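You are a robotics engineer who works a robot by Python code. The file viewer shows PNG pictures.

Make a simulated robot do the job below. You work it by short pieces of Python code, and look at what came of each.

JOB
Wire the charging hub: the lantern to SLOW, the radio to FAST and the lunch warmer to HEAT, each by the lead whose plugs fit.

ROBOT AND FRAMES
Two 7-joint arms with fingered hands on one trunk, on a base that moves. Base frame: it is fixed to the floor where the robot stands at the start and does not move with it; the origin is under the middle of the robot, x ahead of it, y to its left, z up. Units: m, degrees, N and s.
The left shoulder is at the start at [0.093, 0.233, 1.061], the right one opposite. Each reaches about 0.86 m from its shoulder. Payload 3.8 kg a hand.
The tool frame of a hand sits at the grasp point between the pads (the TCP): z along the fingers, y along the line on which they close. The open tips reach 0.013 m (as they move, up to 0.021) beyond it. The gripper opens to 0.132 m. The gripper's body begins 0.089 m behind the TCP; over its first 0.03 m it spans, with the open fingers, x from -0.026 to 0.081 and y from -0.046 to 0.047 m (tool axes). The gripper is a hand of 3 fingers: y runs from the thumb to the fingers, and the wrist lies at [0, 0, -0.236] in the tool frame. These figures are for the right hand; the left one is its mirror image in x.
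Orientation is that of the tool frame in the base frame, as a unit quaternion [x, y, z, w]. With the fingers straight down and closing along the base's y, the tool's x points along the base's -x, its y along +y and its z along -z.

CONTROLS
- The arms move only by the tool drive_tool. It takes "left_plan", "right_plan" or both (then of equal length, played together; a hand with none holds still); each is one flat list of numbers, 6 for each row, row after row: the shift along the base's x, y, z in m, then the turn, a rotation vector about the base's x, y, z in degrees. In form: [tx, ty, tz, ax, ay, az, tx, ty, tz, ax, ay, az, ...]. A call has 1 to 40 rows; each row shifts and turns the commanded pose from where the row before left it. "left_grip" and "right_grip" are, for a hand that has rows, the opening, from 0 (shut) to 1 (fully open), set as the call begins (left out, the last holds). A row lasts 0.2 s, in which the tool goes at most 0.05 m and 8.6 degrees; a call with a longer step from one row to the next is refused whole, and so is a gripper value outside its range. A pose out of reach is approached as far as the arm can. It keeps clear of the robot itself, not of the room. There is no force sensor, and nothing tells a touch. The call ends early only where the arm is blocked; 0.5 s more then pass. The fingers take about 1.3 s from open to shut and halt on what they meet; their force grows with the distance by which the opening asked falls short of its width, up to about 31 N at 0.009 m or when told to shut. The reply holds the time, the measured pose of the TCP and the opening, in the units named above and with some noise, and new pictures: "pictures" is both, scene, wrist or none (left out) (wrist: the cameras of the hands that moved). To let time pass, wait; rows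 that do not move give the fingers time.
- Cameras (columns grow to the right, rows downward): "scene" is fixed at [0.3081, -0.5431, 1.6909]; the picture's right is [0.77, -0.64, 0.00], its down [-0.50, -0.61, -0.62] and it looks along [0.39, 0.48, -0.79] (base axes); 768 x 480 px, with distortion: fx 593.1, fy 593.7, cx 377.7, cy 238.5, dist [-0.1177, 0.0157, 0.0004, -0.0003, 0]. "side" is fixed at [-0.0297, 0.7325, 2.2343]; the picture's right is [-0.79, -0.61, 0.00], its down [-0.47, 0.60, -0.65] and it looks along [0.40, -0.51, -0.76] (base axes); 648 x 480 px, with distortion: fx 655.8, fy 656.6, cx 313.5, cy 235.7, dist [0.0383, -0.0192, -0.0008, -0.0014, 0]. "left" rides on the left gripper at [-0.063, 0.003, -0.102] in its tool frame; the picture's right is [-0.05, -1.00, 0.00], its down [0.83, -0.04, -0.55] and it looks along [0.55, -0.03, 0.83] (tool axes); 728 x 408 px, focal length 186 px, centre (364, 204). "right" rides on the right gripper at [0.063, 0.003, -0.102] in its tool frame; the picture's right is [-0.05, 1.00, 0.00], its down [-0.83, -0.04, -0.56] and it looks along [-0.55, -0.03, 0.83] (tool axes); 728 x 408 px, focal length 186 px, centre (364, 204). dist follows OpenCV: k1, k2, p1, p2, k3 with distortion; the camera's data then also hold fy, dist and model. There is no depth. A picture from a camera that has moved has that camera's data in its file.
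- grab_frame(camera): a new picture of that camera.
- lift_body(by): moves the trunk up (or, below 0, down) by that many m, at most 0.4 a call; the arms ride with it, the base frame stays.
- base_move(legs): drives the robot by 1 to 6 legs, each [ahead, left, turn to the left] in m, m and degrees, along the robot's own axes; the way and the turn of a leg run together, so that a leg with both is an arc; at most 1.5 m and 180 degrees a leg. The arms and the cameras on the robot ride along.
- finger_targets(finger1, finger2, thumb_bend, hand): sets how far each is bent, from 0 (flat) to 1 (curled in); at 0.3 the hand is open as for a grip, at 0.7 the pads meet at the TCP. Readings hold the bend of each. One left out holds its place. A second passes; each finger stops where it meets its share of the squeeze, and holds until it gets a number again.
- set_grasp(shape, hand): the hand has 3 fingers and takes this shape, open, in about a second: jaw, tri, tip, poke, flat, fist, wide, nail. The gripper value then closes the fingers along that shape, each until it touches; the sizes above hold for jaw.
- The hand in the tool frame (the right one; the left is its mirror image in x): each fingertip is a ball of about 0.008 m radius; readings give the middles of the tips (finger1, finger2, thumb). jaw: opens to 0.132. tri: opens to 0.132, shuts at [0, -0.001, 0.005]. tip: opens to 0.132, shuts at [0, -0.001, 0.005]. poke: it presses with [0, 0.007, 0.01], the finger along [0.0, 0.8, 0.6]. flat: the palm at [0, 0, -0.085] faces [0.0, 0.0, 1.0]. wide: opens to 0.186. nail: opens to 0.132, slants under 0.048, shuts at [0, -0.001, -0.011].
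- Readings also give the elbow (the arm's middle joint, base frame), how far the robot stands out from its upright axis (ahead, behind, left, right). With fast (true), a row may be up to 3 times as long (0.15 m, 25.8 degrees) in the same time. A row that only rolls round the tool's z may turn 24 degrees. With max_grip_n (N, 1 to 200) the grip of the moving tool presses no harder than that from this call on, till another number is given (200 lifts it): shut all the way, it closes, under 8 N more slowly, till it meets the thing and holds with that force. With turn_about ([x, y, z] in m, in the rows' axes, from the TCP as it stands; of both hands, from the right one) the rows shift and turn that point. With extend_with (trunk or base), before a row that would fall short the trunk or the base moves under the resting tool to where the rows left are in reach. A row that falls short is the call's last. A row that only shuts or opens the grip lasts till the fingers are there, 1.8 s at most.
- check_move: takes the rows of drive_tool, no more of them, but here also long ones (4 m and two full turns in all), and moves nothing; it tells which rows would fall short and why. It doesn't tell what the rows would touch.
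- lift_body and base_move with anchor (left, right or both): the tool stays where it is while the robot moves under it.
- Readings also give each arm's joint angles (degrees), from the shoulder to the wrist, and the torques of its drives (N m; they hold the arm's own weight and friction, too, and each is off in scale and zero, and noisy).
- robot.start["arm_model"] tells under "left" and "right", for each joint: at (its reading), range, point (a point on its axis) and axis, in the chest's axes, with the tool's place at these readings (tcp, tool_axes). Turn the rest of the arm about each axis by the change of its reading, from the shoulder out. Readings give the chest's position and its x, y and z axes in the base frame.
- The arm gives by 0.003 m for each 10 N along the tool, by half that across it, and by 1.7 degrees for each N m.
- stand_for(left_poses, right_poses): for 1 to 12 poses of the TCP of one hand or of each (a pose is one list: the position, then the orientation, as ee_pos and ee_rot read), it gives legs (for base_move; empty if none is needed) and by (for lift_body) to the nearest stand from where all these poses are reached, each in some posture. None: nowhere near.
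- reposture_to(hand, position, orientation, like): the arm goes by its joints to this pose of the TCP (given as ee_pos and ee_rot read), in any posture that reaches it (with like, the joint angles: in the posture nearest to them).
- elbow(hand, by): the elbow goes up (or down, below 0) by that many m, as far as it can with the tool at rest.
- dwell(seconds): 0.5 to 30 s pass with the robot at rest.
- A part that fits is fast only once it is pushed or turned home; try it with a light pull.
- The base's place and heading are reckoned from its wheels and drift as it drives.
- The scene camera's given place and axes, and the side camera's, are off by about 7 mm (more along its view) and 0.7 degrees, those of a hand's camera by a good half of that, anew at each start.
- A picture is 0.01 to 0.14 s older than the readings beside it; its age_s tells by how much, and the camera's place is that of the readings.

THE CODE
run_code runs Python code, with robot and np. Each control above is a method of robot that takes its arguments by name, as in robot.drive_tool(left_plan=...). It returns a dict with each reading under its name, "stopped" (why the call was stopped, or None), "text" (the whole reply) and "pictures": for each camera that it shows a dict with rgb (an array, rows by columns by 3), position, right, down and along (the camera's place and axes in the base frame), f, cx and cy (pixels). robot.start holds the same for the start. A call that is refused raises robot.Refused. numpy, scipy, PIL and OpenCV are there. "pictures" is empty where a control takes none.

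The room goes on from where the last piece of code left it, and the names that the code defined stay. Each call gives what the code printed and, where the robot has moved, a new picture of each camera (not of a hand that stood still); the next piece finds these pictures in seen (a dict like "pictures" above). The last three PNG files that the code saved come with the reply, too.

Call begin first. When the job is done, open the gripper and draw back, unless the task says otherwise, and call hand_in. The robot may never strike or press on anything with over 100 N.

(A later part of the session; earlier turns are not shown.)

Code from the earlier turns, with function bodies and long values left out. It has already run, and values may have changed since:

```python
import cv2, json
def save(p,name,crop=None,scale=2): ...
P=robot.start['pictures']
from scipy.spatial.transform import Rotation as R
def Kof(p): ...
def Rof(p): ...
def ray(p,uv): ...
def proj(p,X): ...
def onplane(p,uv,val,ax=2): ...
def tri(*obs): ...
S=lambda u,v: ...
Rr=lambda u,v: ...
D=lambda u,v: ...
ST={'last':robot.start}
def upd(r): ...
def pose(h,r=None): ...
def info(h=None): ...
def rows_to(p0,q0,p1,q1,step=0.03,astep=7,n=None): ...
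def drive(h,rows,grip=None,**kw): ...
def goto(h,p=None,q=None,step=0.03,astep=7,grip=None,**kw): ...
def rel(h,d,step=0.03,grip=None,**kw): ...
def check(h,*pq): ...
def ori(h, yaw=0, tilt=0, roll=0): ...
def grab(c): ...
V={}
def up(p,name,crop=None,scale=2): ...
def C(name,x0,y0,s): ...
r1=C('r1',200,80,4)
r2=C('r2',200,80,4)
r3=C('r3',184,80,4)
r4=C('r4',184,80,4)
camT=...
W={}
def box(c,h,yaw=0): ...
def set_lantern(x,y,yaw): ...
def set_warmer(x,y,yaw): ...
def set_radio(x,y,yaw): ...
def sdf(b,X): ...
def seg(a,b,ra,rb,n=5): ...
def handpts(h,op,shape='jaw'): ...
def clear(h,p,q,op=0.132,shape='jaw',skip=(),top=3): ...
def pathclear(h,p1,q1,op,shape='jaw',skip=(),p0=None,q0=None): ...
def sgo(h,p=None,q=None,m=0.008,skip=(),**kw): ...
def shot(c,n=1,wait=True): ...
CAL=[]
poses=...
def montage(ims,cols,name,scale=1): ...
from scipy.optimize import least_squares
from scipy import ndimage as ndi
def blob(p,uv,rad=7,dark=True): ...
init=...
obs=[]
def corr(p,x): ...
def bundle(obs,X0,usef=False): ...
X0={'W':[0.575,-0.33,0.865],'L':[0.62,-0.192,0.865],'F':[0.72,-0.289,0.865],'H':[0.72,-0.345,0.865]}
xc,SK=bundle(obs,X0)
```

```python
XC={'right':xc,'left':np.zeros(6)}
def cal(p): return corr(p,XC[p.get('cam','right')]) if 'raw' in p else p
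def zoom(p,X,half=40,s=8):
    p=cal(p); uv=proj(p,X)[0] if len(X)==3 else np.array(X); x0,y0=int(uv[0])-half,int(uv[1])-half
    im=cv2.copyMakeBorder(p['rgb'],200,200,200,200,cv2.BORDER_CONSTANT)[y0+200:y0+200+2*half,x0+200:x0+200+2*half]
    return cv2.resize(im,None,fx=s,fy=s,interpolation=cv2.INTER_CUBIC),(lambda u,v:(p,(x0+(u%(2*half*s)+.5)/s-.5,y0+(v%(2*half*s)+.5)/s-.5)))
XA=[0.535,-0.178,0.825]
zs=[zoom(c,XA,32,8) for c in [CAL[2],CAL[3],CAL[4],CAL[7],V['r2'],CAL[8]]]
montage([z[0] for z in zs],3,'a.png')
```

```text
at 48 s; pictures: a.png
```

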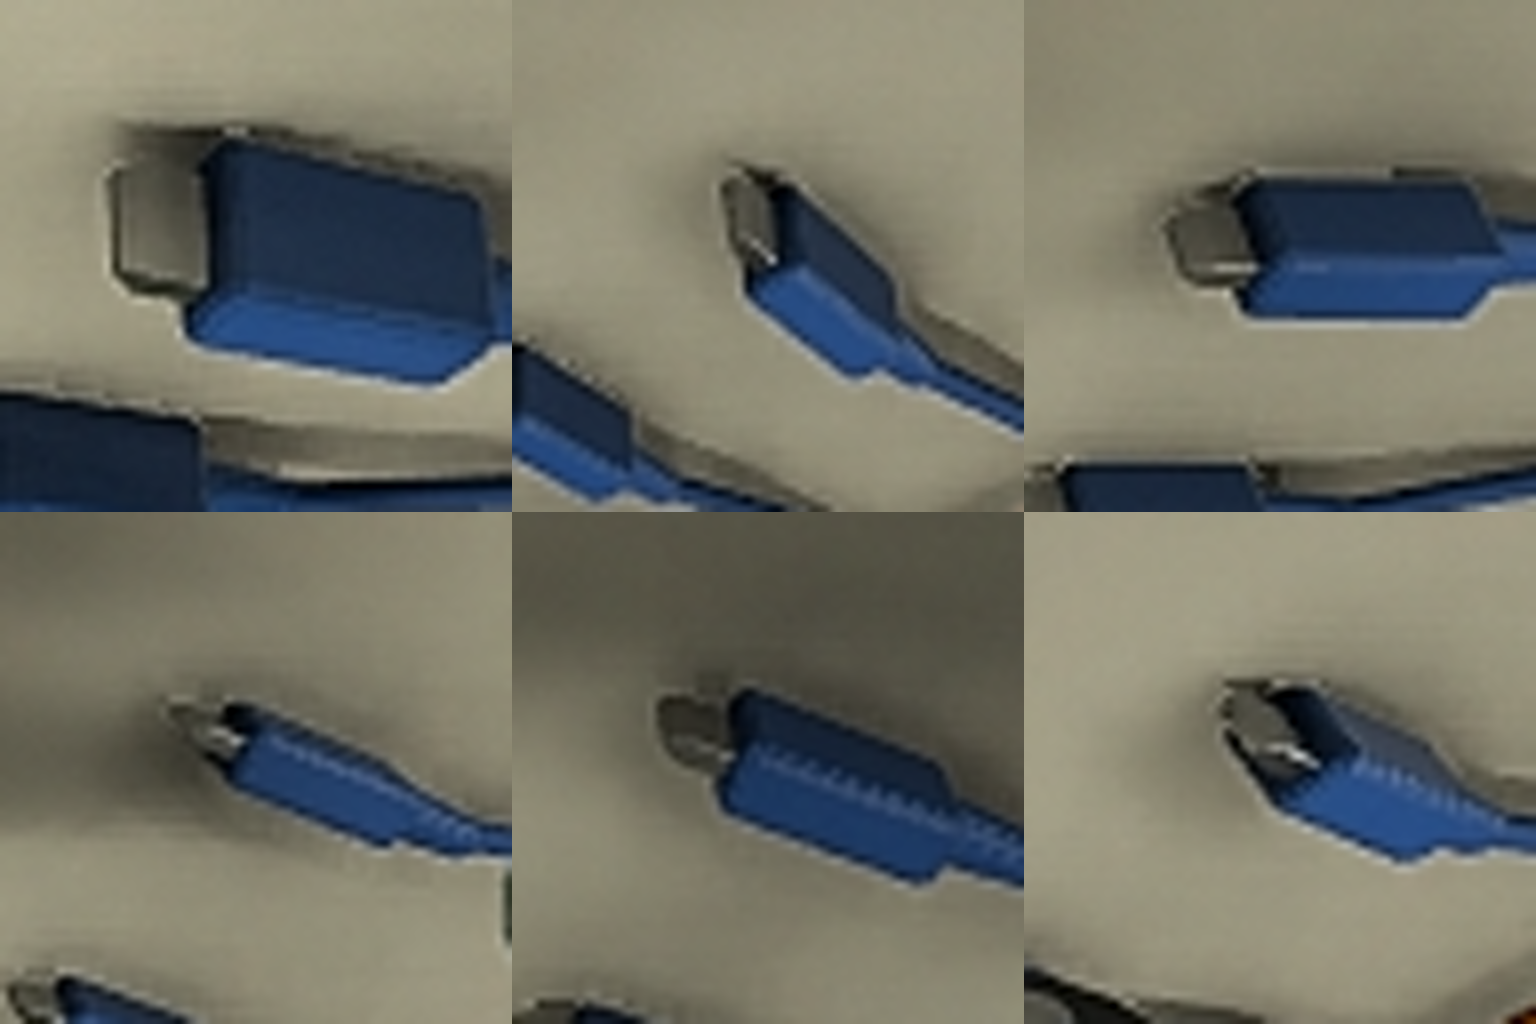

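```python
z0,z1,z2,z3,z4,z5=[z[1] for z in zs]
pts={}
pts['tfn']=tri(z0(222,288),z2(1272,262),z3(258,730),z4(745,755),z1(800,262),z5(1360,757))
pts['tff']=tri(z0(185,340),z2(1233,317),z3(228,780),z4(716,810),z1(745,295),z5(1275,812))
pts['tbn']=tri(z0(494,330),z2(1502,255),z3(410,790),z4(954,820),z1(898,335))
pts['tbf']=tri(z0(440,387),z2(1465,320),z3(388,850),z4(925,887),z1(853,382),z5(1408,866))
pts['bfn']=tri(z0(220,138),z2(1245,178),z4(740,686),z1(788,182),z5(1308,685))
pts['bbn']=tri(z0(482,198),z2(1472,180),z4(946,763))
pts['tip']=tri(z0(115,225),z2(1175,243),z4(660,725),z3(178,716),z5(1240,718))
for k,v in pts.items(): print(k,v)
print(np.linalg.norm(pts['tfn'][0]-pts['tbn'][0]),np.linalg.norm(pts['tfn'][0]-pts['tff'][0]),np.linalg.norm(pts['tfn'][0]-pts['bfn'][0]))
```

```text
tfn (array([ 0.527 , -0.1817,  0.8317]), [[1.0, 1.3], [-0.0, 0.5], [1.1, 0.0], [-0.0, -2.6], [-1.0, 0.3], [-1.8, 0.2]])
tff (array([ 0.5333, -0.1842,  0.8316]), [[-0.3, 0.6], [0.4, 0.5], [0.9, 0.5], [-0.2, -1.4], [-0.6, -0.1], [-0.5, -0.5]])
tbn (array([ 0.5364, -0.1613,  0.8297]), [[-0.7, -0.7], [-1.1, 0.2], [1.4, 0.6], [0.1, -1.5], [-0.4, 0.7]])
tbf (array([ 0.5427, -0.1634,  0.8316]), [[-0.3, 0.4], [-0.6, 0.6], [1.2, 0.2], [0.2, -1.0], [-0.3, -0.1], [-0.6, -0.2]])
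bfn (array([ 0.5266, -0.1813,  0.8211]), [[1.0, 1.2], [0.2, 0.7], [0.0, -1.6], [-0.1, 0.1], [-1.4, -0.2]])
bbn (array([ 0.5378, -0.16  ,  0.8188]), [[0.8, -0.3], [-0.6, 0.6], [-0.0, -0.2]])
tip (array([ 0.5275, -0.1891,  0.8255]), [[0.1, -0.4], [-0.6, 0.7], [-0.1, -2.0], [0.9, 0.5], [-0.8, 0.8]])
0.022617582478992388 0.006776411509262149 0.010625073086341431
at 48 s; pictures: none, as the robot has not moved
```

```python
W['table']=box([0.63,-0.15,0.77],[0.18,0.52,0.05])
print('fridge',onplane(P['scene'],(121,298),0),onplane(P['scene'],(192,258),0))
print('rwall floor',onplane(P['side'],(455,349),0),onplane(P['side'],(430,333),0), onplane(cal(CAL[0]),(114+0,40+0),0))
p=cal(CAL[7]); print('table edge',onplane(p,(200,96),0.82),onplane(p,(550,93),0.82))
print(onplane(P['side'],(387,140),0.82),onplane(P['side'],(468,186),0.82),onplane(P['side'],(147,347),0.82),onplane(P['side'],(236,421),0.82))
r=drive('left',[[0]*6],0.5); print(r['text'])
check('left',([0.45,0.12,1.08],ori('left',-90,0)),([0.45,0.05,1.0],ori('left',-45,20)),([0.45,0.05,0.95],ori('left',0,30)))
```

```text
fridge [ 0.3052  0.8402 -0.    ] [0.582  0.8336 0.    ]
rwall floor [ 0.3479 -0.6561  0.    ] [ 0.4626 -0.659   0.    ] [ 0.8459 -1.3131  0.    ]
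table edge [ 0.4731 -0.3846  0.82  ] [ 0.4847 -0.0951  0.82  ]
[ 0.7717 -0.6903  0.82  ] [ 0.4617 -0.6658  0.82  ] [0.8142 0.3143 0.82  ] [0.5101 0.3239 0.82  ]
time: 50.0
left_ee_pos: [0.5181, 0.1176, 1.0842]
left_ee_rot: [0.0, 1.0, 0.0, 0.0]
left_opening: 0.0653
left_shape: jaw
left_bend: [0.5, 0.5, 0.5]
left_fingertips: [[-0.0119, 0.0413, 0.0054], [0.0114, 0.0414, 0.0051], [0.0006, -0.0424, 0.0038]]
left_joint angles: [135.7, 54.4, -62.8, 80.1, -71.5, 115.8, -27.1]
left_joint torques: [15.09, 2.82, 6.96, -2.46, 0.23, -0.02, 0.01]
left_elbow: [0.3727, 0.3375, 1.18]
right_ee_pos: [0.518, -0.3285, 0.8803]
right_ee_rot: [0.003, 0.977, 0.001, 0.214]
right_opening: 0.1308
right_shape: jaw
right_bend: [0.3, 0.3, 0.3]
right_fingertips: [[0.0122, 0.0735, 0.0057], [-0.012, 0.0743, 0.0047], [-0.0008, -0.0748, 0.0038]]
right_joint angles: [106.6, 101.4, -73.2, 124.4, 82.2, -67.9, -36.3]
right_joint torques: [6.8, 5.46, 4.62, -0.78, -0.4, 0.05, 0.15]
right_elbow: [0.2015, -0.5314, 1.1224]
left joints allow a turn about the tool's z of: [140.0, -210.0]
trunk travel left (down, up): [-0.345, 0.137]
robot x, y, heading: [-0.0019, 0.0032, -0.1]
stands out: [0.605, 0.28, 0.413, 0.606]
chest position: [0.0473, 0.0001, 1.0431]
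chest axes: [[0.8706, 0.0, -0.492], [0.0, 1.0, 0.0], [0.492, 0.0, 0.8706]]
left hand would fall short: row 3 (row 3: joint 1, 7 at its end (1 is at the shoulder); short by 0.017 m and 15.0 degrees; another posture of the arm reaches the last pose; with extend_with the robot looks for a place from which the rows are in reach)
left fingertips at the last pose, as now bent (base frame): [[0.442, 0.008, 0.94], [0.463, 0.008, 0.952], [0.452, 0.091, 0.947]]
at 50 s; pictures: scene, left, side
```

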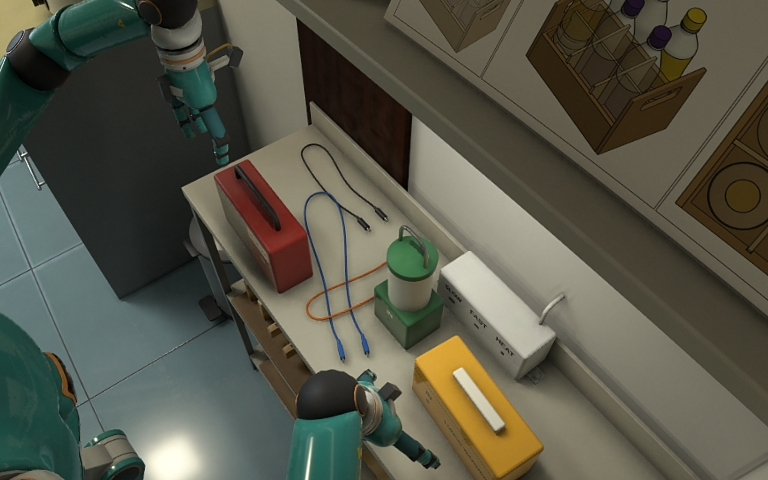

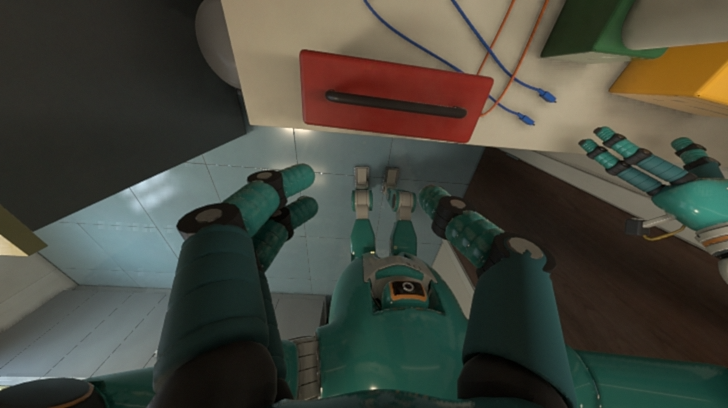

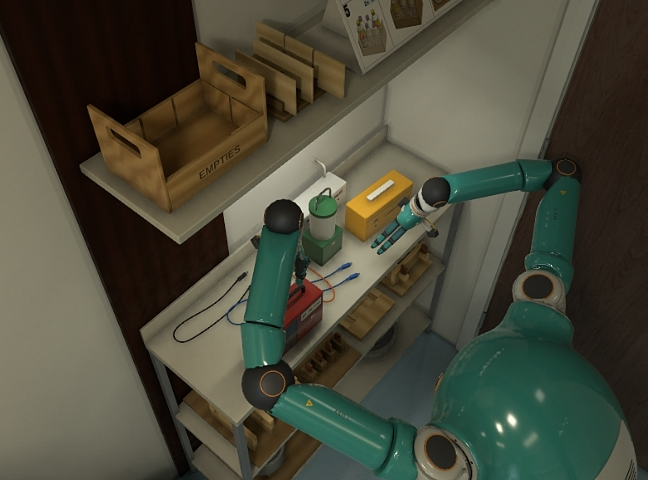

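```python
W['rwall']=box([0.5,-0.755,1],[2,0.1,2]); W['table']=box([0.64,-0.17,0.77],[0.158,0.5,0.05],-2.3)
sgo('right',[0.5,-0.3,0.98],ori('right',0,15))
goto('left',[0.36,0.25,1.1])
try:
    r=upd(robot.reposture_to(hand='left',position=[0.38,0.25,1.1],orientation=list(ori('left',0,15).as_quat()),like=[125,85,-65,115,105,-100,-25]))
    print(r['text'])
except robot.Refused as e: print(e)
```

```text
goto err left [-0.001   0.0022 -0.0022] 0.19847820387380002
time: 58.8
left_ee_pos: [0.3788, 0.25, 1.1015]
left_ee_rot: [0.991, 0.002, 0.132, 0.0]
left_opening: 0.0654
left_shape: jaw
left_bend: [0.5, 0.5, 0.5]
left_fingertips: [[-0.0119, 0.0413, 0.0054], [0.0114, 0.0414, 0.0051], [0.0006, -0.0424, 0.0038]]
left_joint angles: [137.4, 92.1, -54.6, 122.5, 120.0, -110.2, -20.6]
left_joint torques: [8.29, -1.2, 5.59, -4.39, 0.02, 0.04, 0.04]
left_elbow: [0.2308, 0.4967, 1.1829]
right_ee_pos: [0.5001, -0.3007, 0.9798]
right_ee_rot: [0.0, 0.991, 0.002, 0.131]
right_opening: 0.1308
right_shape: jaw
right_bend: [0.3, 0.3, 0.3]
right_fingertips: [[0.0122, 0.0735, 0.0057], [-0.012, 0.0743, 0.0047], [-0.0008, -0.0748, 0.0038]]
right_joint angles: [120.7, 94.6, -67.9, 115.0, 100.1, -90.5, -40.2]
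right_joint torques: [8.24, 2.3, 4.68, -1.72, -0.27, -0.01, 0.14]
right_elbow: [0.2336, -0.5108, 1.1445]
trunk travel left (down, up): [-0.345, 0.137]
robot x, y, heading: [-0.0019, 0.0032, -0.1]
stands out: [0.522, 0.28, 0.565, 0.582]
chest position: [0.0467, 0.0003, 1.0471]
chest axes: [[0.8721, 0.0, -0.4893], [0.0, 1.0, 0.0001], [0.4893, 0.0, 0.8721]]
at 59 s; pictures: scene, right, left, side
```

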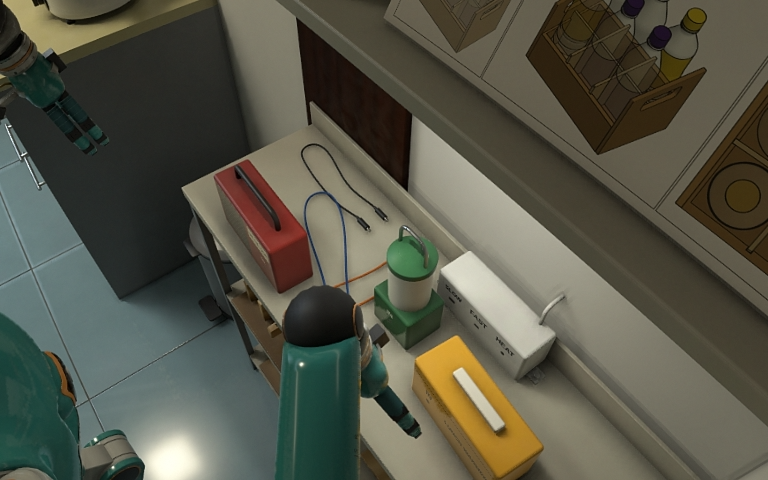

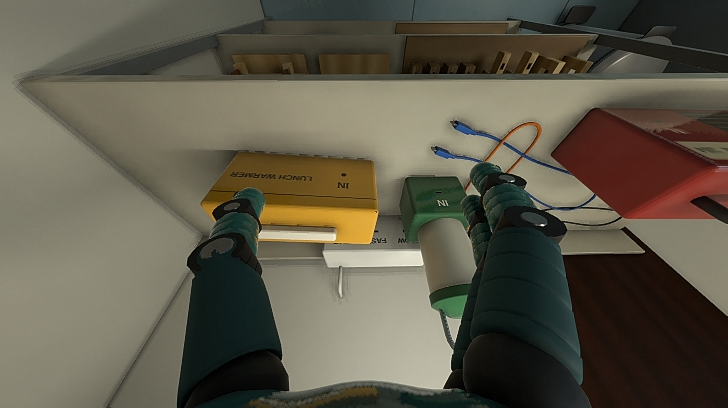

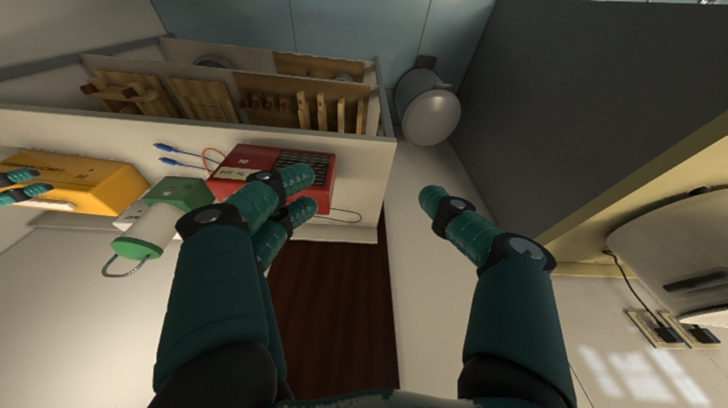

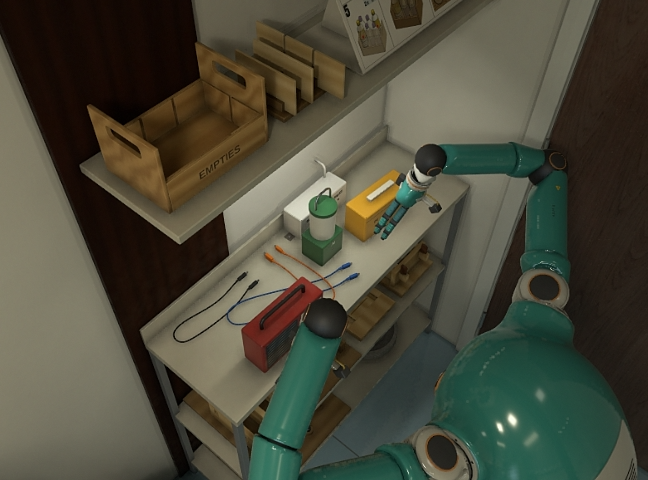

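```python
sgo('right',[0.55,-0.4,1.02],ori('right',0,10),grip=0.2); info('right')
CL=[]
def views(h,poses,out,grip=1):
    for p,o in poses:
        q=ori(h,*o)
        c=pathclear(h,p,q,max(0.132*grip,ST['last'][h+'_opening']))
        if c[0]<0.01: print('skip',p,o,c); continue
        goto(h,p,q,grip=grip)
        out.append(shot(h)); print(o,ST['last'][h+'_joint angles'],ST['last'][h+'_elbow'])
views('left',[([0.44,0.05,0.96],(0,25,0)),([0.48,0.03,0.88],(0,35,0)),([0.48,-0.03,0.9],(0,20,0)),([0.5,-0.12,0.89],(-25,35,0)),([0.54,-0.17,0.88],(-10,40,0)),([0.53,-0.16,0.9],(-45,15,0)),([0.53,-0.14,0.92],(-20,30,-20)),([0.53,-0.14,0.92],(0,10,0))],CL)
montage([c['rgb'][40:360,114:614] for c in CL],3,'a.png')
```

```text
right pos [ 0.5504 -0.4027  1.0208] z [ 0.1714  0.0045 -0.9852] y [-0.0063  1.      0.0035] open 0.0696 bend [0.53, 0.53, 0.45] 
   j [121.0, 91.6, -66.5, 87.3, 100.1, -101.0, -64.3] elb [0.2493, -0.5037, 1.1442] t 60.1
goto err left [ 0.0013  0.0019 -0.0026] 0.46299770466687645
(0, 25, 0) [131.5, 55.8, -70.6, 127.4, 88.4, -94.8, 10.6] [0.3776, 0.3457, 1.163]
(0, 35, 0) [124.5, 48.4, -80.8, 128.7, 64.1, -93.2, 18.3] [0.3994, 0.3194, 1.1136]
goto err left [ 0.0028 -0.0013 -0.0018] 0.26752509723766005
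(0, 20, 0) [127.1, 39.6, -75.6, 108.7, 81.8, -91.4, 7.2] [0.411, 0.2683, 1.1195]
skip [0.5, -0.12, 0.89] (-25, 35, 0) (0.0037, 'radio')
skip [0.54, -0.17, 0.88] (-10, 40, 0) (0.0049, 'radio')
skip [0.53, -0.16, 0.9] (-45, 15, 0) (-0.0092, 'radio')
skip [0.53, -0.14, 0.92] (-20, 30, -20) (-0.0029, 'radio')
skip [0.53, -0.14, 0.92] (0, 10, 0) (0.0089, 'radio')
at 66 s; pictures: scene, right, left, side, a.png
```

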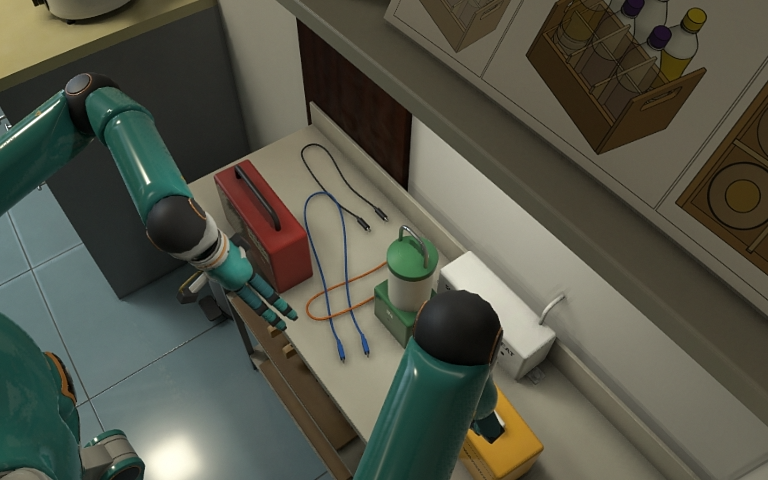

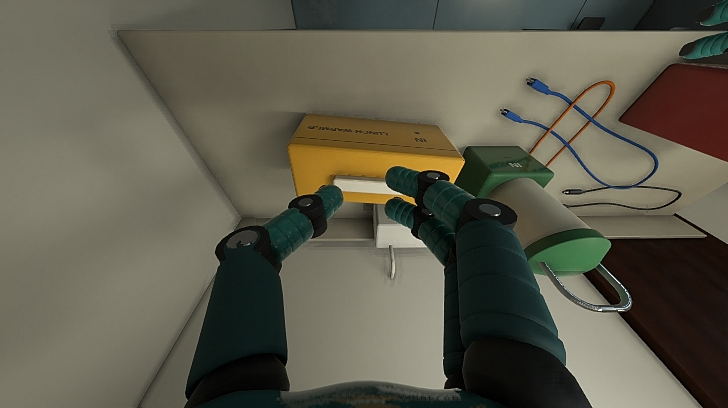

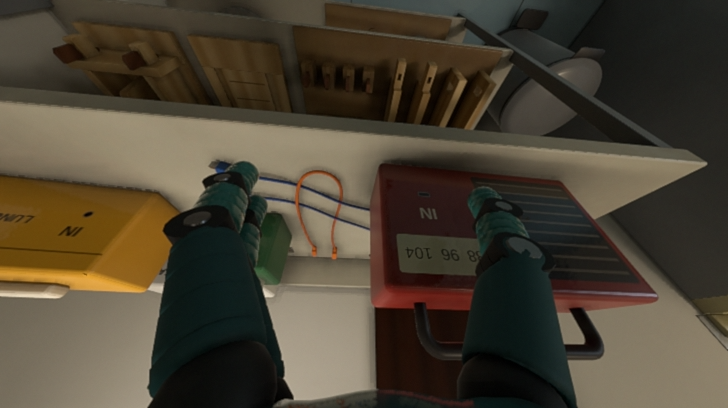

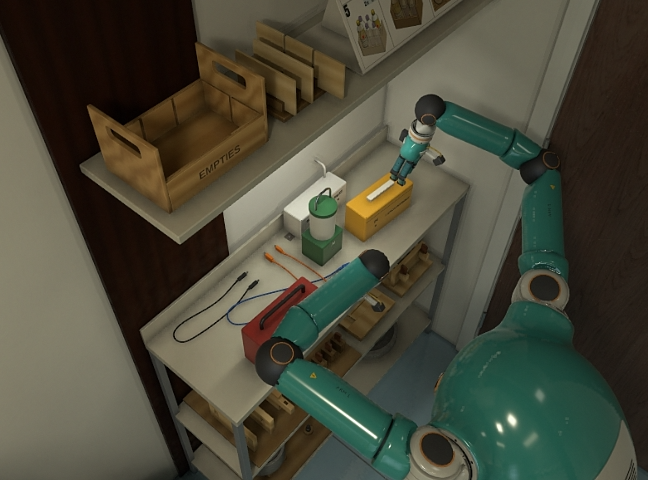

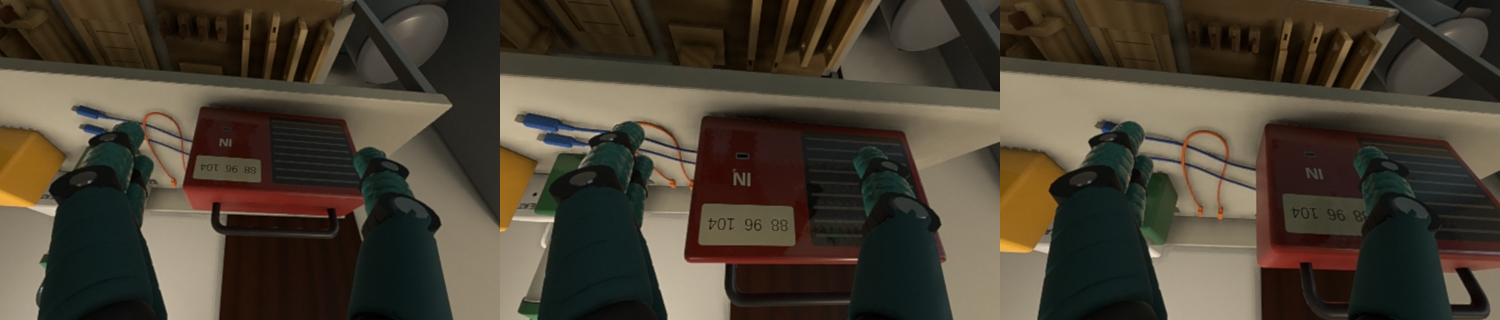

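```python
sgo('left',[0.47,-0.13,0.9],ori('left',0,20))
views('left',[([0.5,-0.15,0.89],(-25,35,0)),([0.54,-0.19,0.88],(-10,40,0)),([0.53,-0.18,0.9],(-45,15,0)),([0.53,-0.17,0.92],(-20,30,20)),([0.53,-0.16,0.92],(0,10,0))],CL)
montage([c['rgb'][40:360,114:614] for c in CL],3,'a.png')
PV=[]
sgo('left',[0.56,-0.08,1.0],ori('left',0,20),grip=0.5)
views('left',[([0.68,-0.06,0.95],(0,15,0)),([0.74,-0.08,0.87],(0,15,0)),([0.74,-0.03,0.87],(0,15,0)),([0.72,0.0,0.87],(-45,10,0)),([0.73,-0.06,0.87],(-45,10,0))],PV,grip=0.5)
montage([c['rgb'][60:300,214:514] for c in PV],3,'b.png',1.7)
```

```text
(-25, 35, 0) [128.7, 27.8, -81.0, 102.9, 64.4, -77.5, -6.6] [0.4125, 0.2015, 1.1112]
goto err left [0.0016 0.0016 0.0025] 0.3574576948488174
(-10, 40, 0) [129.9, 15.7, -83.3, 86.0, 58.9, -81.8, 2.9] [0.4015, 0.1354, 1.0997]
(-45, 15, 0) [129.7, 18.3, -74.9, 69.1, 90.0, -80.8, -55.2] [0.4016, 0.1481, 1.1072]
(-20, 30, 20) [139.4, 11.3, -85.5, 75.6, 74.7, -90.7, -21.2] [0.3739, 0.0997, 1.1445]
(0, 10, 0) [133.0, 13.1, -73.6, 59.7, 89.5, -93.6, -15.0] [0.3921, 0.1169, 1.1143]
goto err left [ 0.0011  0.0026 -0.0026] 0.12637252818324993
(0, 15, 0) [132.4, 15.3, -73.9, 31.6, 84.6, -89.3, -45.0] [0.3929, 0.1279, 1.1209]
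goto err left [-0.0472  0.0162  0.0578] 0.170630033664204
(0, 15, 0) [133.2, 5.2, -73.8, 11.0, 84.2, -86.5, -55.5] [0.3731, 0.08, 1.108]
goto err left [-0.0438 -0.0301  0.0522] 0.30985878279949736
(0, 15, 0) [132.4, 5.5, -73.7, 11.0, 83.9, -85.6, -55.9] [0.3744, 0.0807, 1.106]
goto err left [-0.0078 -0.0161  0.0149] 12.931400699592706
(-45, 10, 0) [126.3, 12.1, -68.3, 13.3, 85.2, -84.4, -93.8] [0.3964, 0.123, 1.0889]
goto err left [-0.0183  0.0435  0.015 ] 12.483455954998576
(-45, 10, 0) [126.5, 11.0, -66.7, 11.1, 83.9, -84.4, -95.4] [0.3933, 0.1177, 1.0875]
at 86 s; pictures: scene, left, side, a.png, b.png
```

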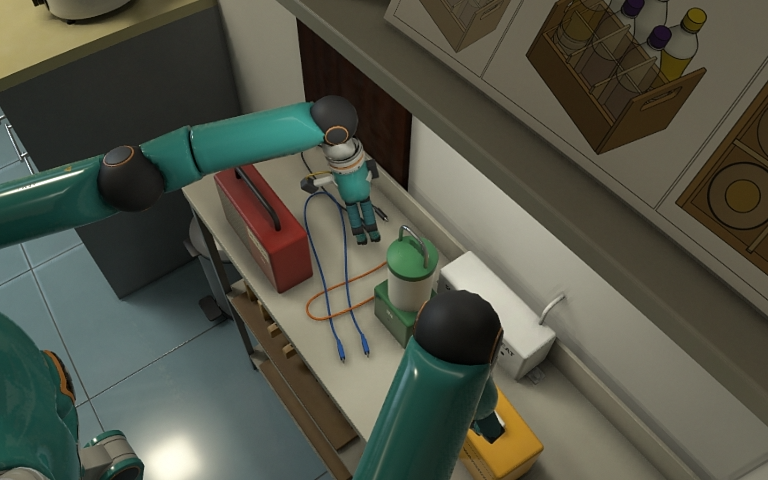

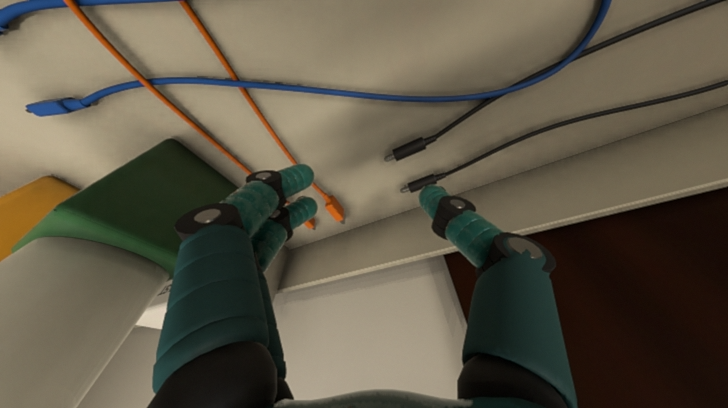

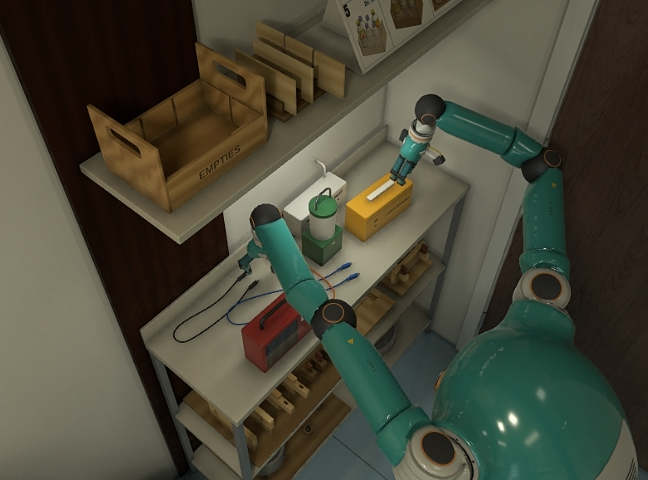

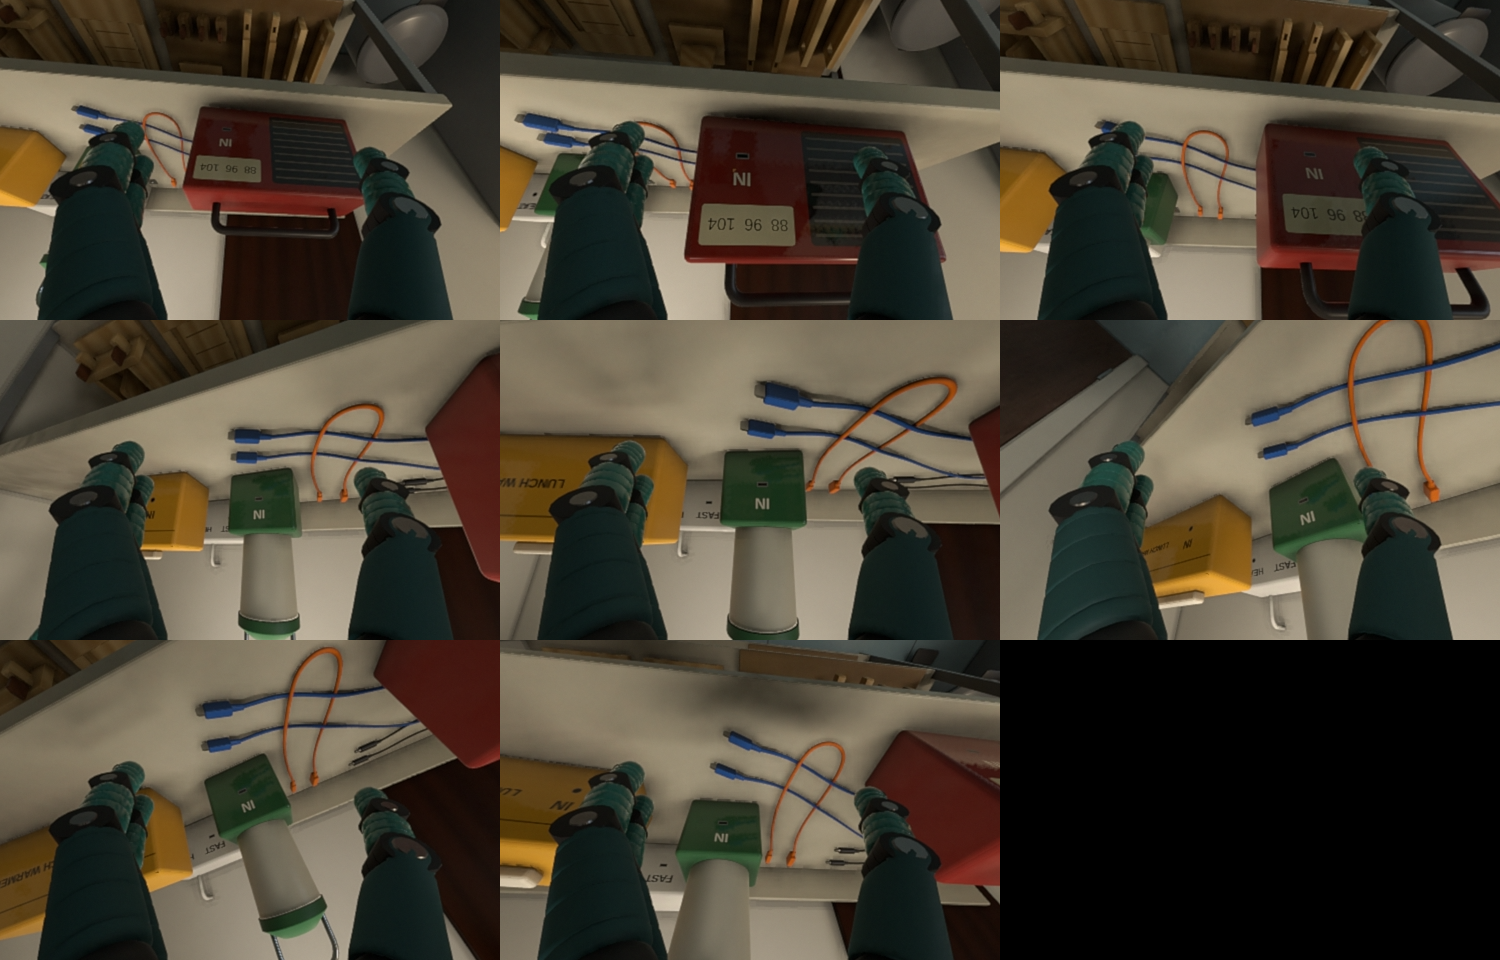

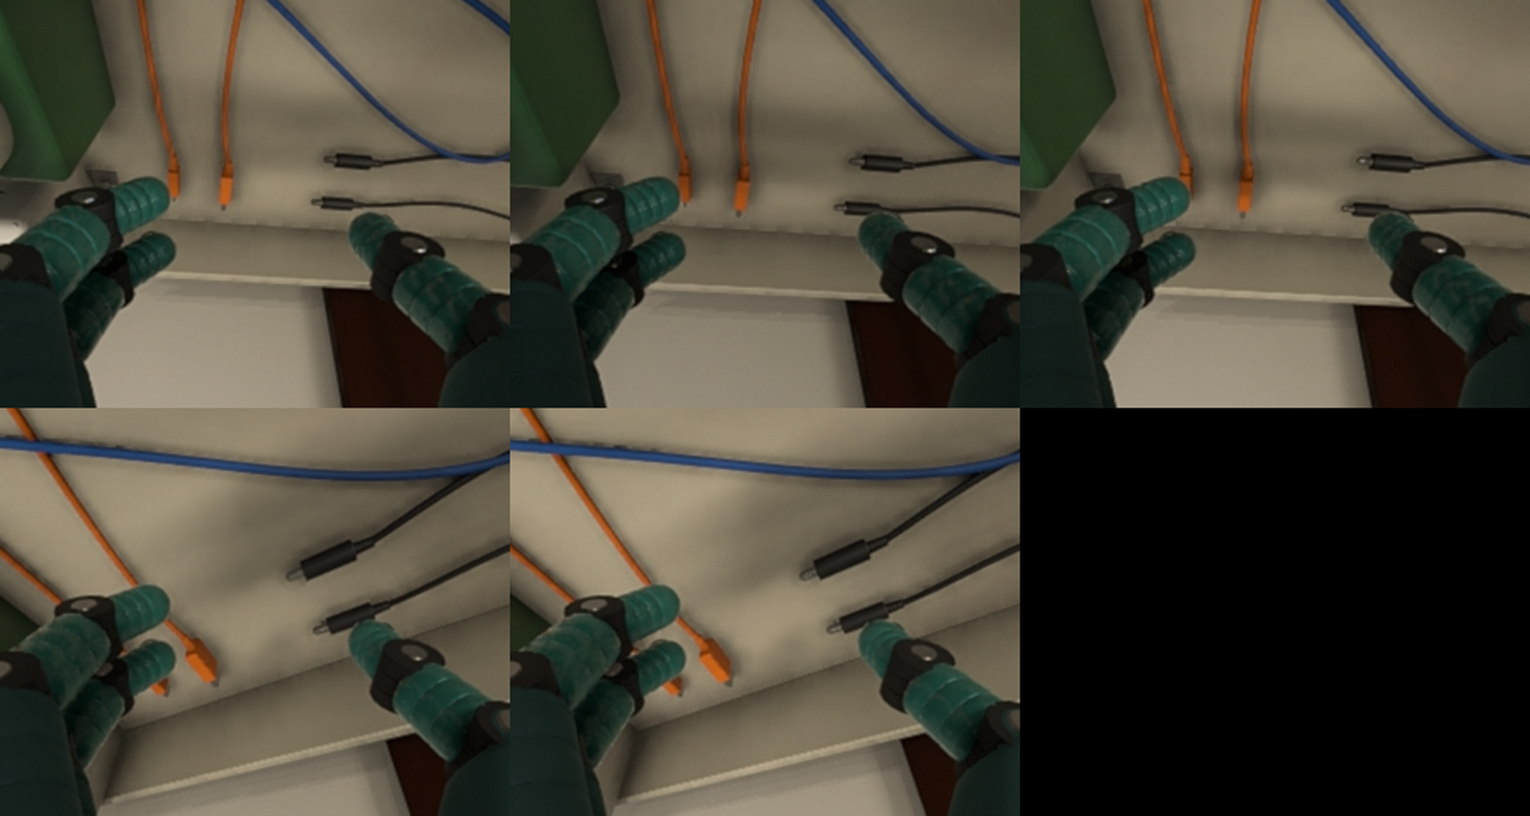

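```python
sgo('left',[0.62,-0.06,1.02],ori('left',0,25)); sgo('left',[0.42,0.05,1.06],ori('left',0,15))
print('wheels',onplane(P['left'],(362,168),0.05),onplane(P['left'],(392,168),0.05),onplane(P['scene'],(135,440),0.1))
print('lower shelf',onplane(P['right'],(380,104),0.0),onplane(P['right'],(380,104),0.15))
initL={'R':[(227,128),(742,156),(1310,154),None,None,None,None,None],
 'L':[None,None,None,(259,498),(762,484),(1305,498),(243,790),(723,823)],
 'W':[None,None,None,(153,502),None,(1190,528),(130,818),(577,790)],
 'F':[None,None,None,None,(709,502),None,(212,836),(662,864)]}
obsL=[]
for k,l in initL.items():
    for i,uv in enumerate(l):
        if uv is None: continue
        obsL.append((CL[i],k,blob(CL[i],(uv[0]%500+114,uv[1]%320+40),6)))
obsL.append((CL[2],'W',blob(CL[2],(88,213),6)))
X0L=dict(SK); del X0L['H']; X0L['R']=[0.53,0.03,0.861]
xl,SKL=bundle(obsL,X0L)
```

```text
goto err left [0.0038 0.0017 0.0013] 0.4514147700170704
goto err left [-0.0052 -0.0035 -0.0016] 0.31400598164262644
wheels [0.1058 0.1074 0.05  ] [ 0.1159 -0.0871  0.05  ] [0.1329 0.3002 0.1   ]
lower shelf [ 0.4982 -0.1596  0.    ] [ 0.4833 -0.1703  0.15  ]
cam [0.6192 7.4145 3.4083] [0.5424 0.4152 0.2359] [] sd [0.7114 1.4195 1.2682] [0.2372 0.1729 0.1279]
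W [ 0.5806 -0.3255  0.8676] [0.8928 1.3692 1.5615]
L [ 0.6214 -0.1867  0.8683] [0.9339 0.6029 1.256 ]
F [ 0.7196 -0.2808  0.8685] [2.097  1.1237 1.4072]
R [0.5216 0.0267 0.8678] [0.901  0.6169 1.3586]
rms 3.5442586150651207
[('R', [1.73, -0.2]), ('R', [-0.27, 0.13]), ('R', [-0.05, 0.01]), ('L', [0.1, 0.25]), ('L', [-0.04, -0.23]), ('L', [-0.25, -0.33]), ('L', [2.64, 0.0]), ('L', [-0.37, 0.24]), ('W', [1.06, -0.2]), ('W', [-0.07, -0.17]), ('W', [-15.47, 12.16]), ('W', [0.71, 0.22]), ('F', [0.06, -0.05]), ('F', [1.34, -0.08]), ('F', [-0.82, -0.1]), ('W', [-0.17, -0.07])]
at 90 s; pictures: scene, left, side
```

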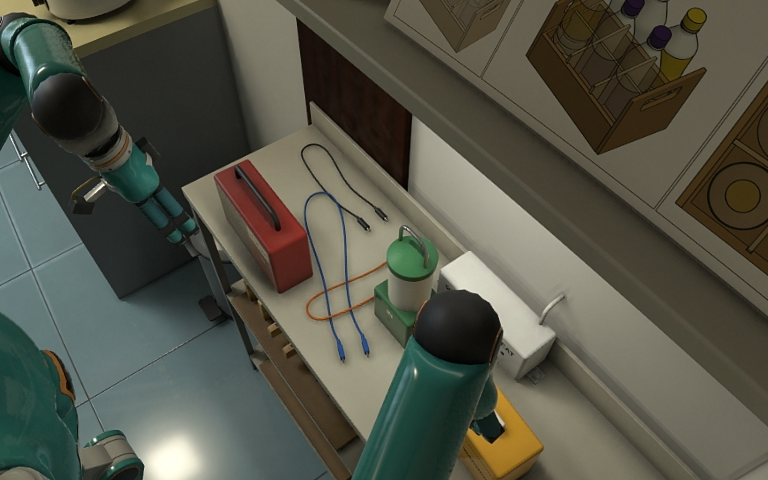

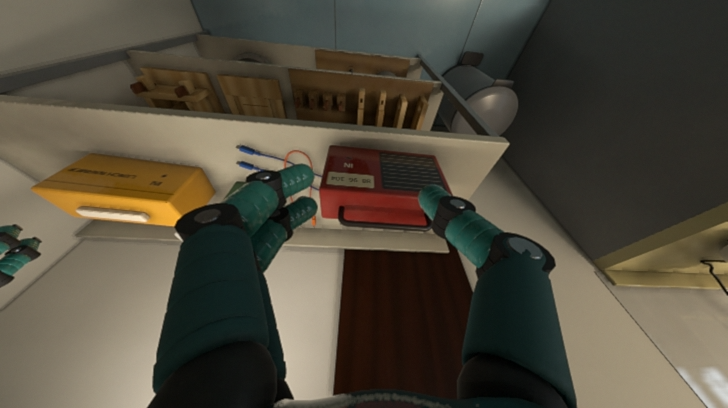

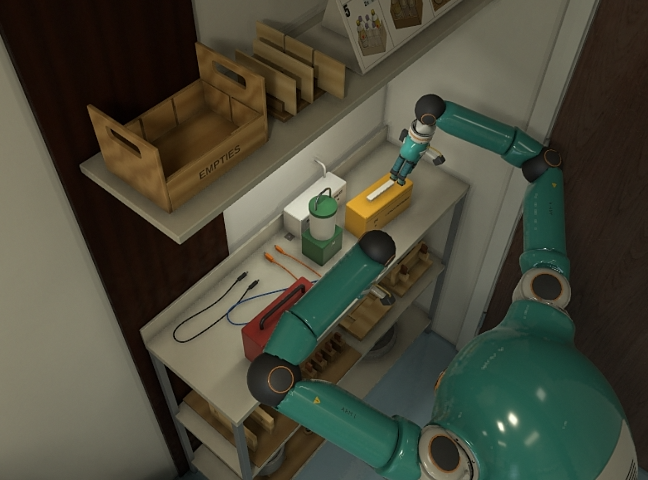

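```python
obsL2=[o for i,o in enumerate(obsL) if i!=10]
xl,SKL=bundle(obsL2,X0L)
XC['left']=xl
# fingertip check: project tips with nominal and fitted mounts
def tipsW(p):
    h=p['cam']; t,q=p['tcp']; return t+q.apply(np.array(p['state'][h+'_fingertips']))
ims=[]
for p in [CAL[2],CL[4]]:
    im=cv2.resize(p['rgb'],None,fx=4,fy=4,interpolation=cv2.INTER_CUBIC)
    for pp,col in [(p,(255,0,0)),(cal(p),(255,255,0))]:
        for X in tipsW(p):
            a=np.linspace(0,6.28,40); o=np.array(pp['position']); d=X-o; d/=np.linalg.norm(d); e1=np.cross(d,[0,0,1]); e1/=np.linalg.norm(e1); e2=np.cross(d,e1)
            uv=proj(pp,X+0.008*(np.outer(np.cos(a),e1)+np.outer(np.sin(a),e2)))
            cv2.polylines(im,[((uv+.5)*4-.5).astype(np.int32)],True,col,1)
    ims.append(im[560:1000,800:2200])
montage(ims,1,'a.png')
sgo('right',[0.42,-0.3,1.04],ori('right',0,10))
sgo('left',[0.38,0.12,1.08],ori('left',0,10))
r=upd(robot.base_move(legs=[[0.14,0,0]])); print(r['text'])
```

```text
cam [0.2048 2.3321 7.4348] [0.4827 0.0821 0.6359] [] sd [0.7583 1.1659 1.3241] [0.2088 0.1765 0.1208]
W [ 0.5792 -0.3286  0.8604] [0.9085 1.217  1.3774]
L [ 0.6187 -0.1881  0.8635] [0.9973 0.6351 0.9837]
F [ 0.715  -0.2814  0.8636] [2.1555 1.1633 1.1499]
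R [0.5215 0.0249 0.8626] [0.8755 0.7255 1.0734]
rms 0.4628461873280244
[('R', [1.46, -0.05]), ('R', [-0.76, -0.05]), ('R', [0.1, 0.09]), ('L', [0.04, 0.11]), ('L', [0.24, -0.83]), ('L', [-0.84, -0.0]), ('L', [0.86, 0.13]), ('L', [-0.19, 0.21]), ('W', [0.01, -0.93]), ('W', [-0.23, -0.05]), ('W', [0.17, 0.35]), ('F', [0.02, -0.16]), ('F', [0.3, 0.31]), ('F', [-0.12, -0.18]), ('W', [-0.15, 0.11])]
goto err right [ 0.0001  0.0006 -0.0037] 0.3125335555179267
goto err left [ 0.0026  0.0014 -0.0021] 0.5097774981824806
time: 94.6
left_ee_pos: [0.5236, 0.1212, 1.0773]
left_ee_rot: [0.996, 0.002, 0.091, -0.003]
left_opening: 0.0659
left_shape: jaw
left_bend: [0.5, 0.5, 0.5]
left_fingertips: [[-0.012, 0.0409, 0.0045], [0.0116, 0.0412, 0.0042], [0.0003, -0.0415, 0.0046]]
left_joint angles: [140.7, 68.1, -60.8, 118.7, 119.1, -105.5, -1.6]
left_joint torques: [11.06, 0.67, 6.28, -4.13, 0.09, 0.04, 0.03]
left_elbow: [0.4631, 0.4022, 1.217]
right_ee_pos: [0.5615, -0.2987, 1.0366]
right_ee_rot: [-0.003, 0.996, 0.0, 0.087]
right_opening: 0.0276
right_shape: jaw
right_bend: [0.62, 0.62, 0.61]
right_fingertips: [[0.0123, 0.0205, 0.0049], [-0.0125, 0.0206, 0.0056], [-0.0001, -0.0224, 0.0048]]
right_joint angles: [127.4, 99.1, -62.8, 120.2, 112.8, -102.2, -35.7]
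right_joint torques: [6.3, 0.31, 3.8, -2.63, -0.24, -0.03, 0.12]
right_elbow: [0.3479, -0.5181, 1.1602]
trunk travel left (down, up): [-0.351, 0.131]
robot x, y, heading: [0.1375, -0.0004, 0.0]
stands out: [0.443, 0.28, 0.471, 0.588]
chest position: [0.1857, -0.0015, 1.0498]
chest axes: [[0.8749, 0.0023, -0.4844], [-0.0026, 1.0, 0.0], [0.4844, 0.0013, 0.8749]]
at 95 s; pictures: scene, right, left, side, a.png
```

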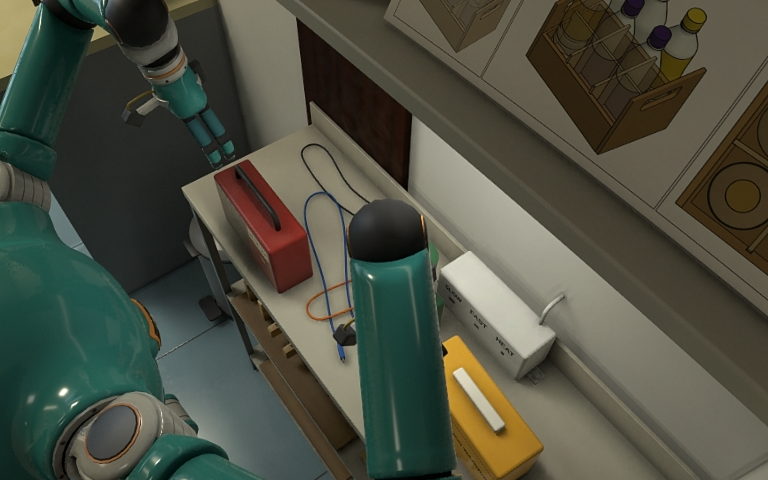

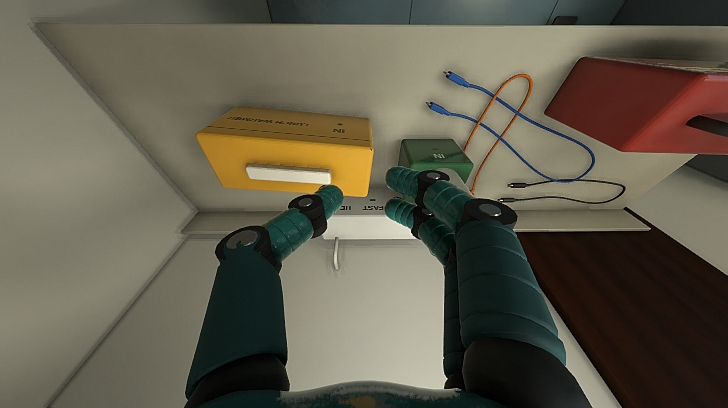

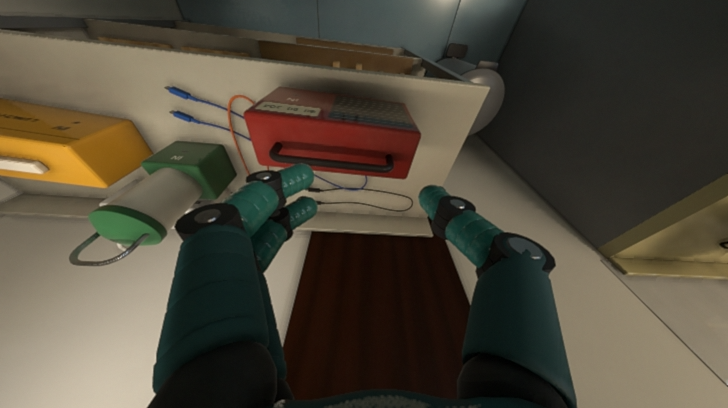

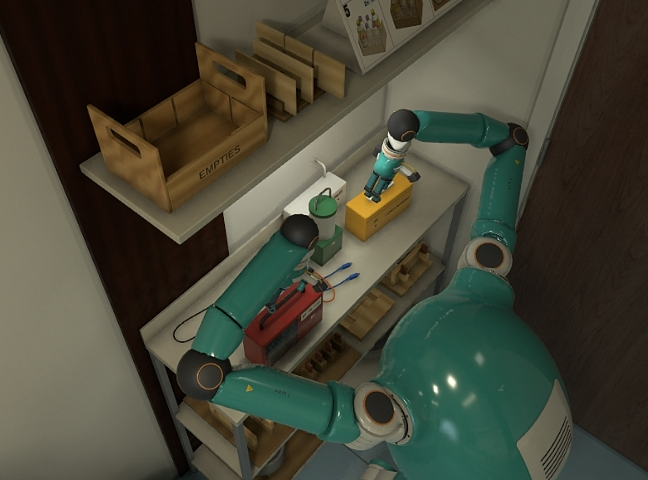

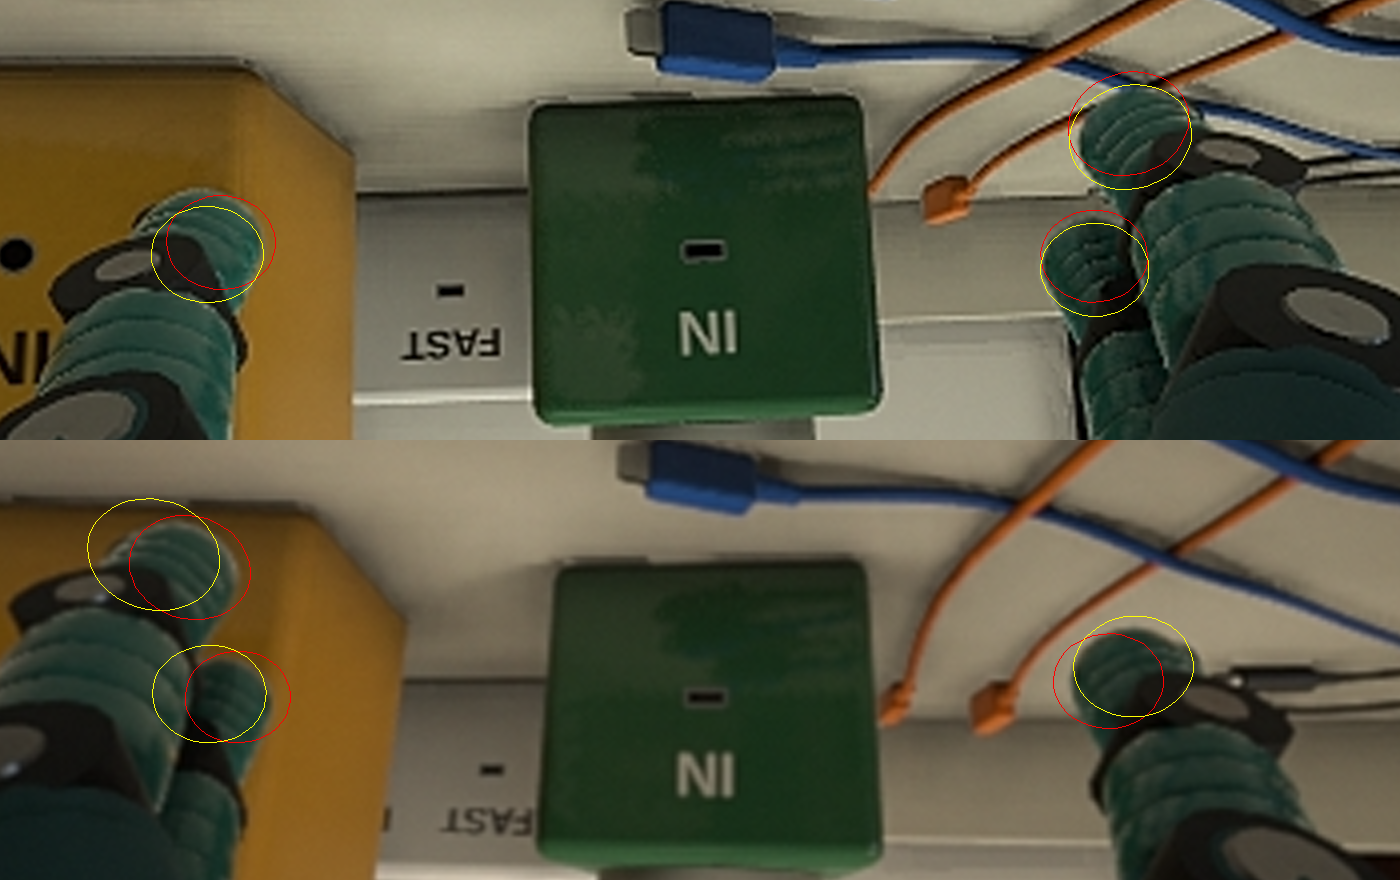

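```python
sgo('left',[0.45,0.22,1.08],ori('left',0,10))
check('right',([0.53,-0.18,0.95],ori('right',-60,0)),([0.535,-0.17,0.87],ori('right',-114,0)))
sgo('right',[0.53,-0.2,0.97],ori('right',-40,0),grip=0.25)
a1=shot('right')
sgo('right',[0.535,-0.172,0.9],ori('right',-114,0))
a2=shot('right')
sgo('right',[0.535,-0.172,0.86],ori('right',-114,0))
a3=shot('right'); info('right')
zs=[zoom(c,XA,32,8) for c in [a1,a2,a3]]
montage([z[0] for z in zs],3,'a.png')
```

```text
every row is in reach
right fingertips at the last pose, as now bent (base frame): [[0.559, -0.167, 0.865], [0.549, -0.189, 0.865], [0.515, -0.161, 0.866]]
right pos [ 0.5348 -0.1729  0.8587] z [ 0.0044 -0.0067 -1.    ] y [ 0.9152 -0.403   0.0067] open 0.0337 bend [0.6, 0.6, 0.6] 
   j [121.0, 77.3, -82.9, 131.4, 100.2, -81.7, 104.1] elb [0.4556, -0.4581, 1.1354] t 102.6
at 103 s; pictures: scene, right, left, side, a.png
```

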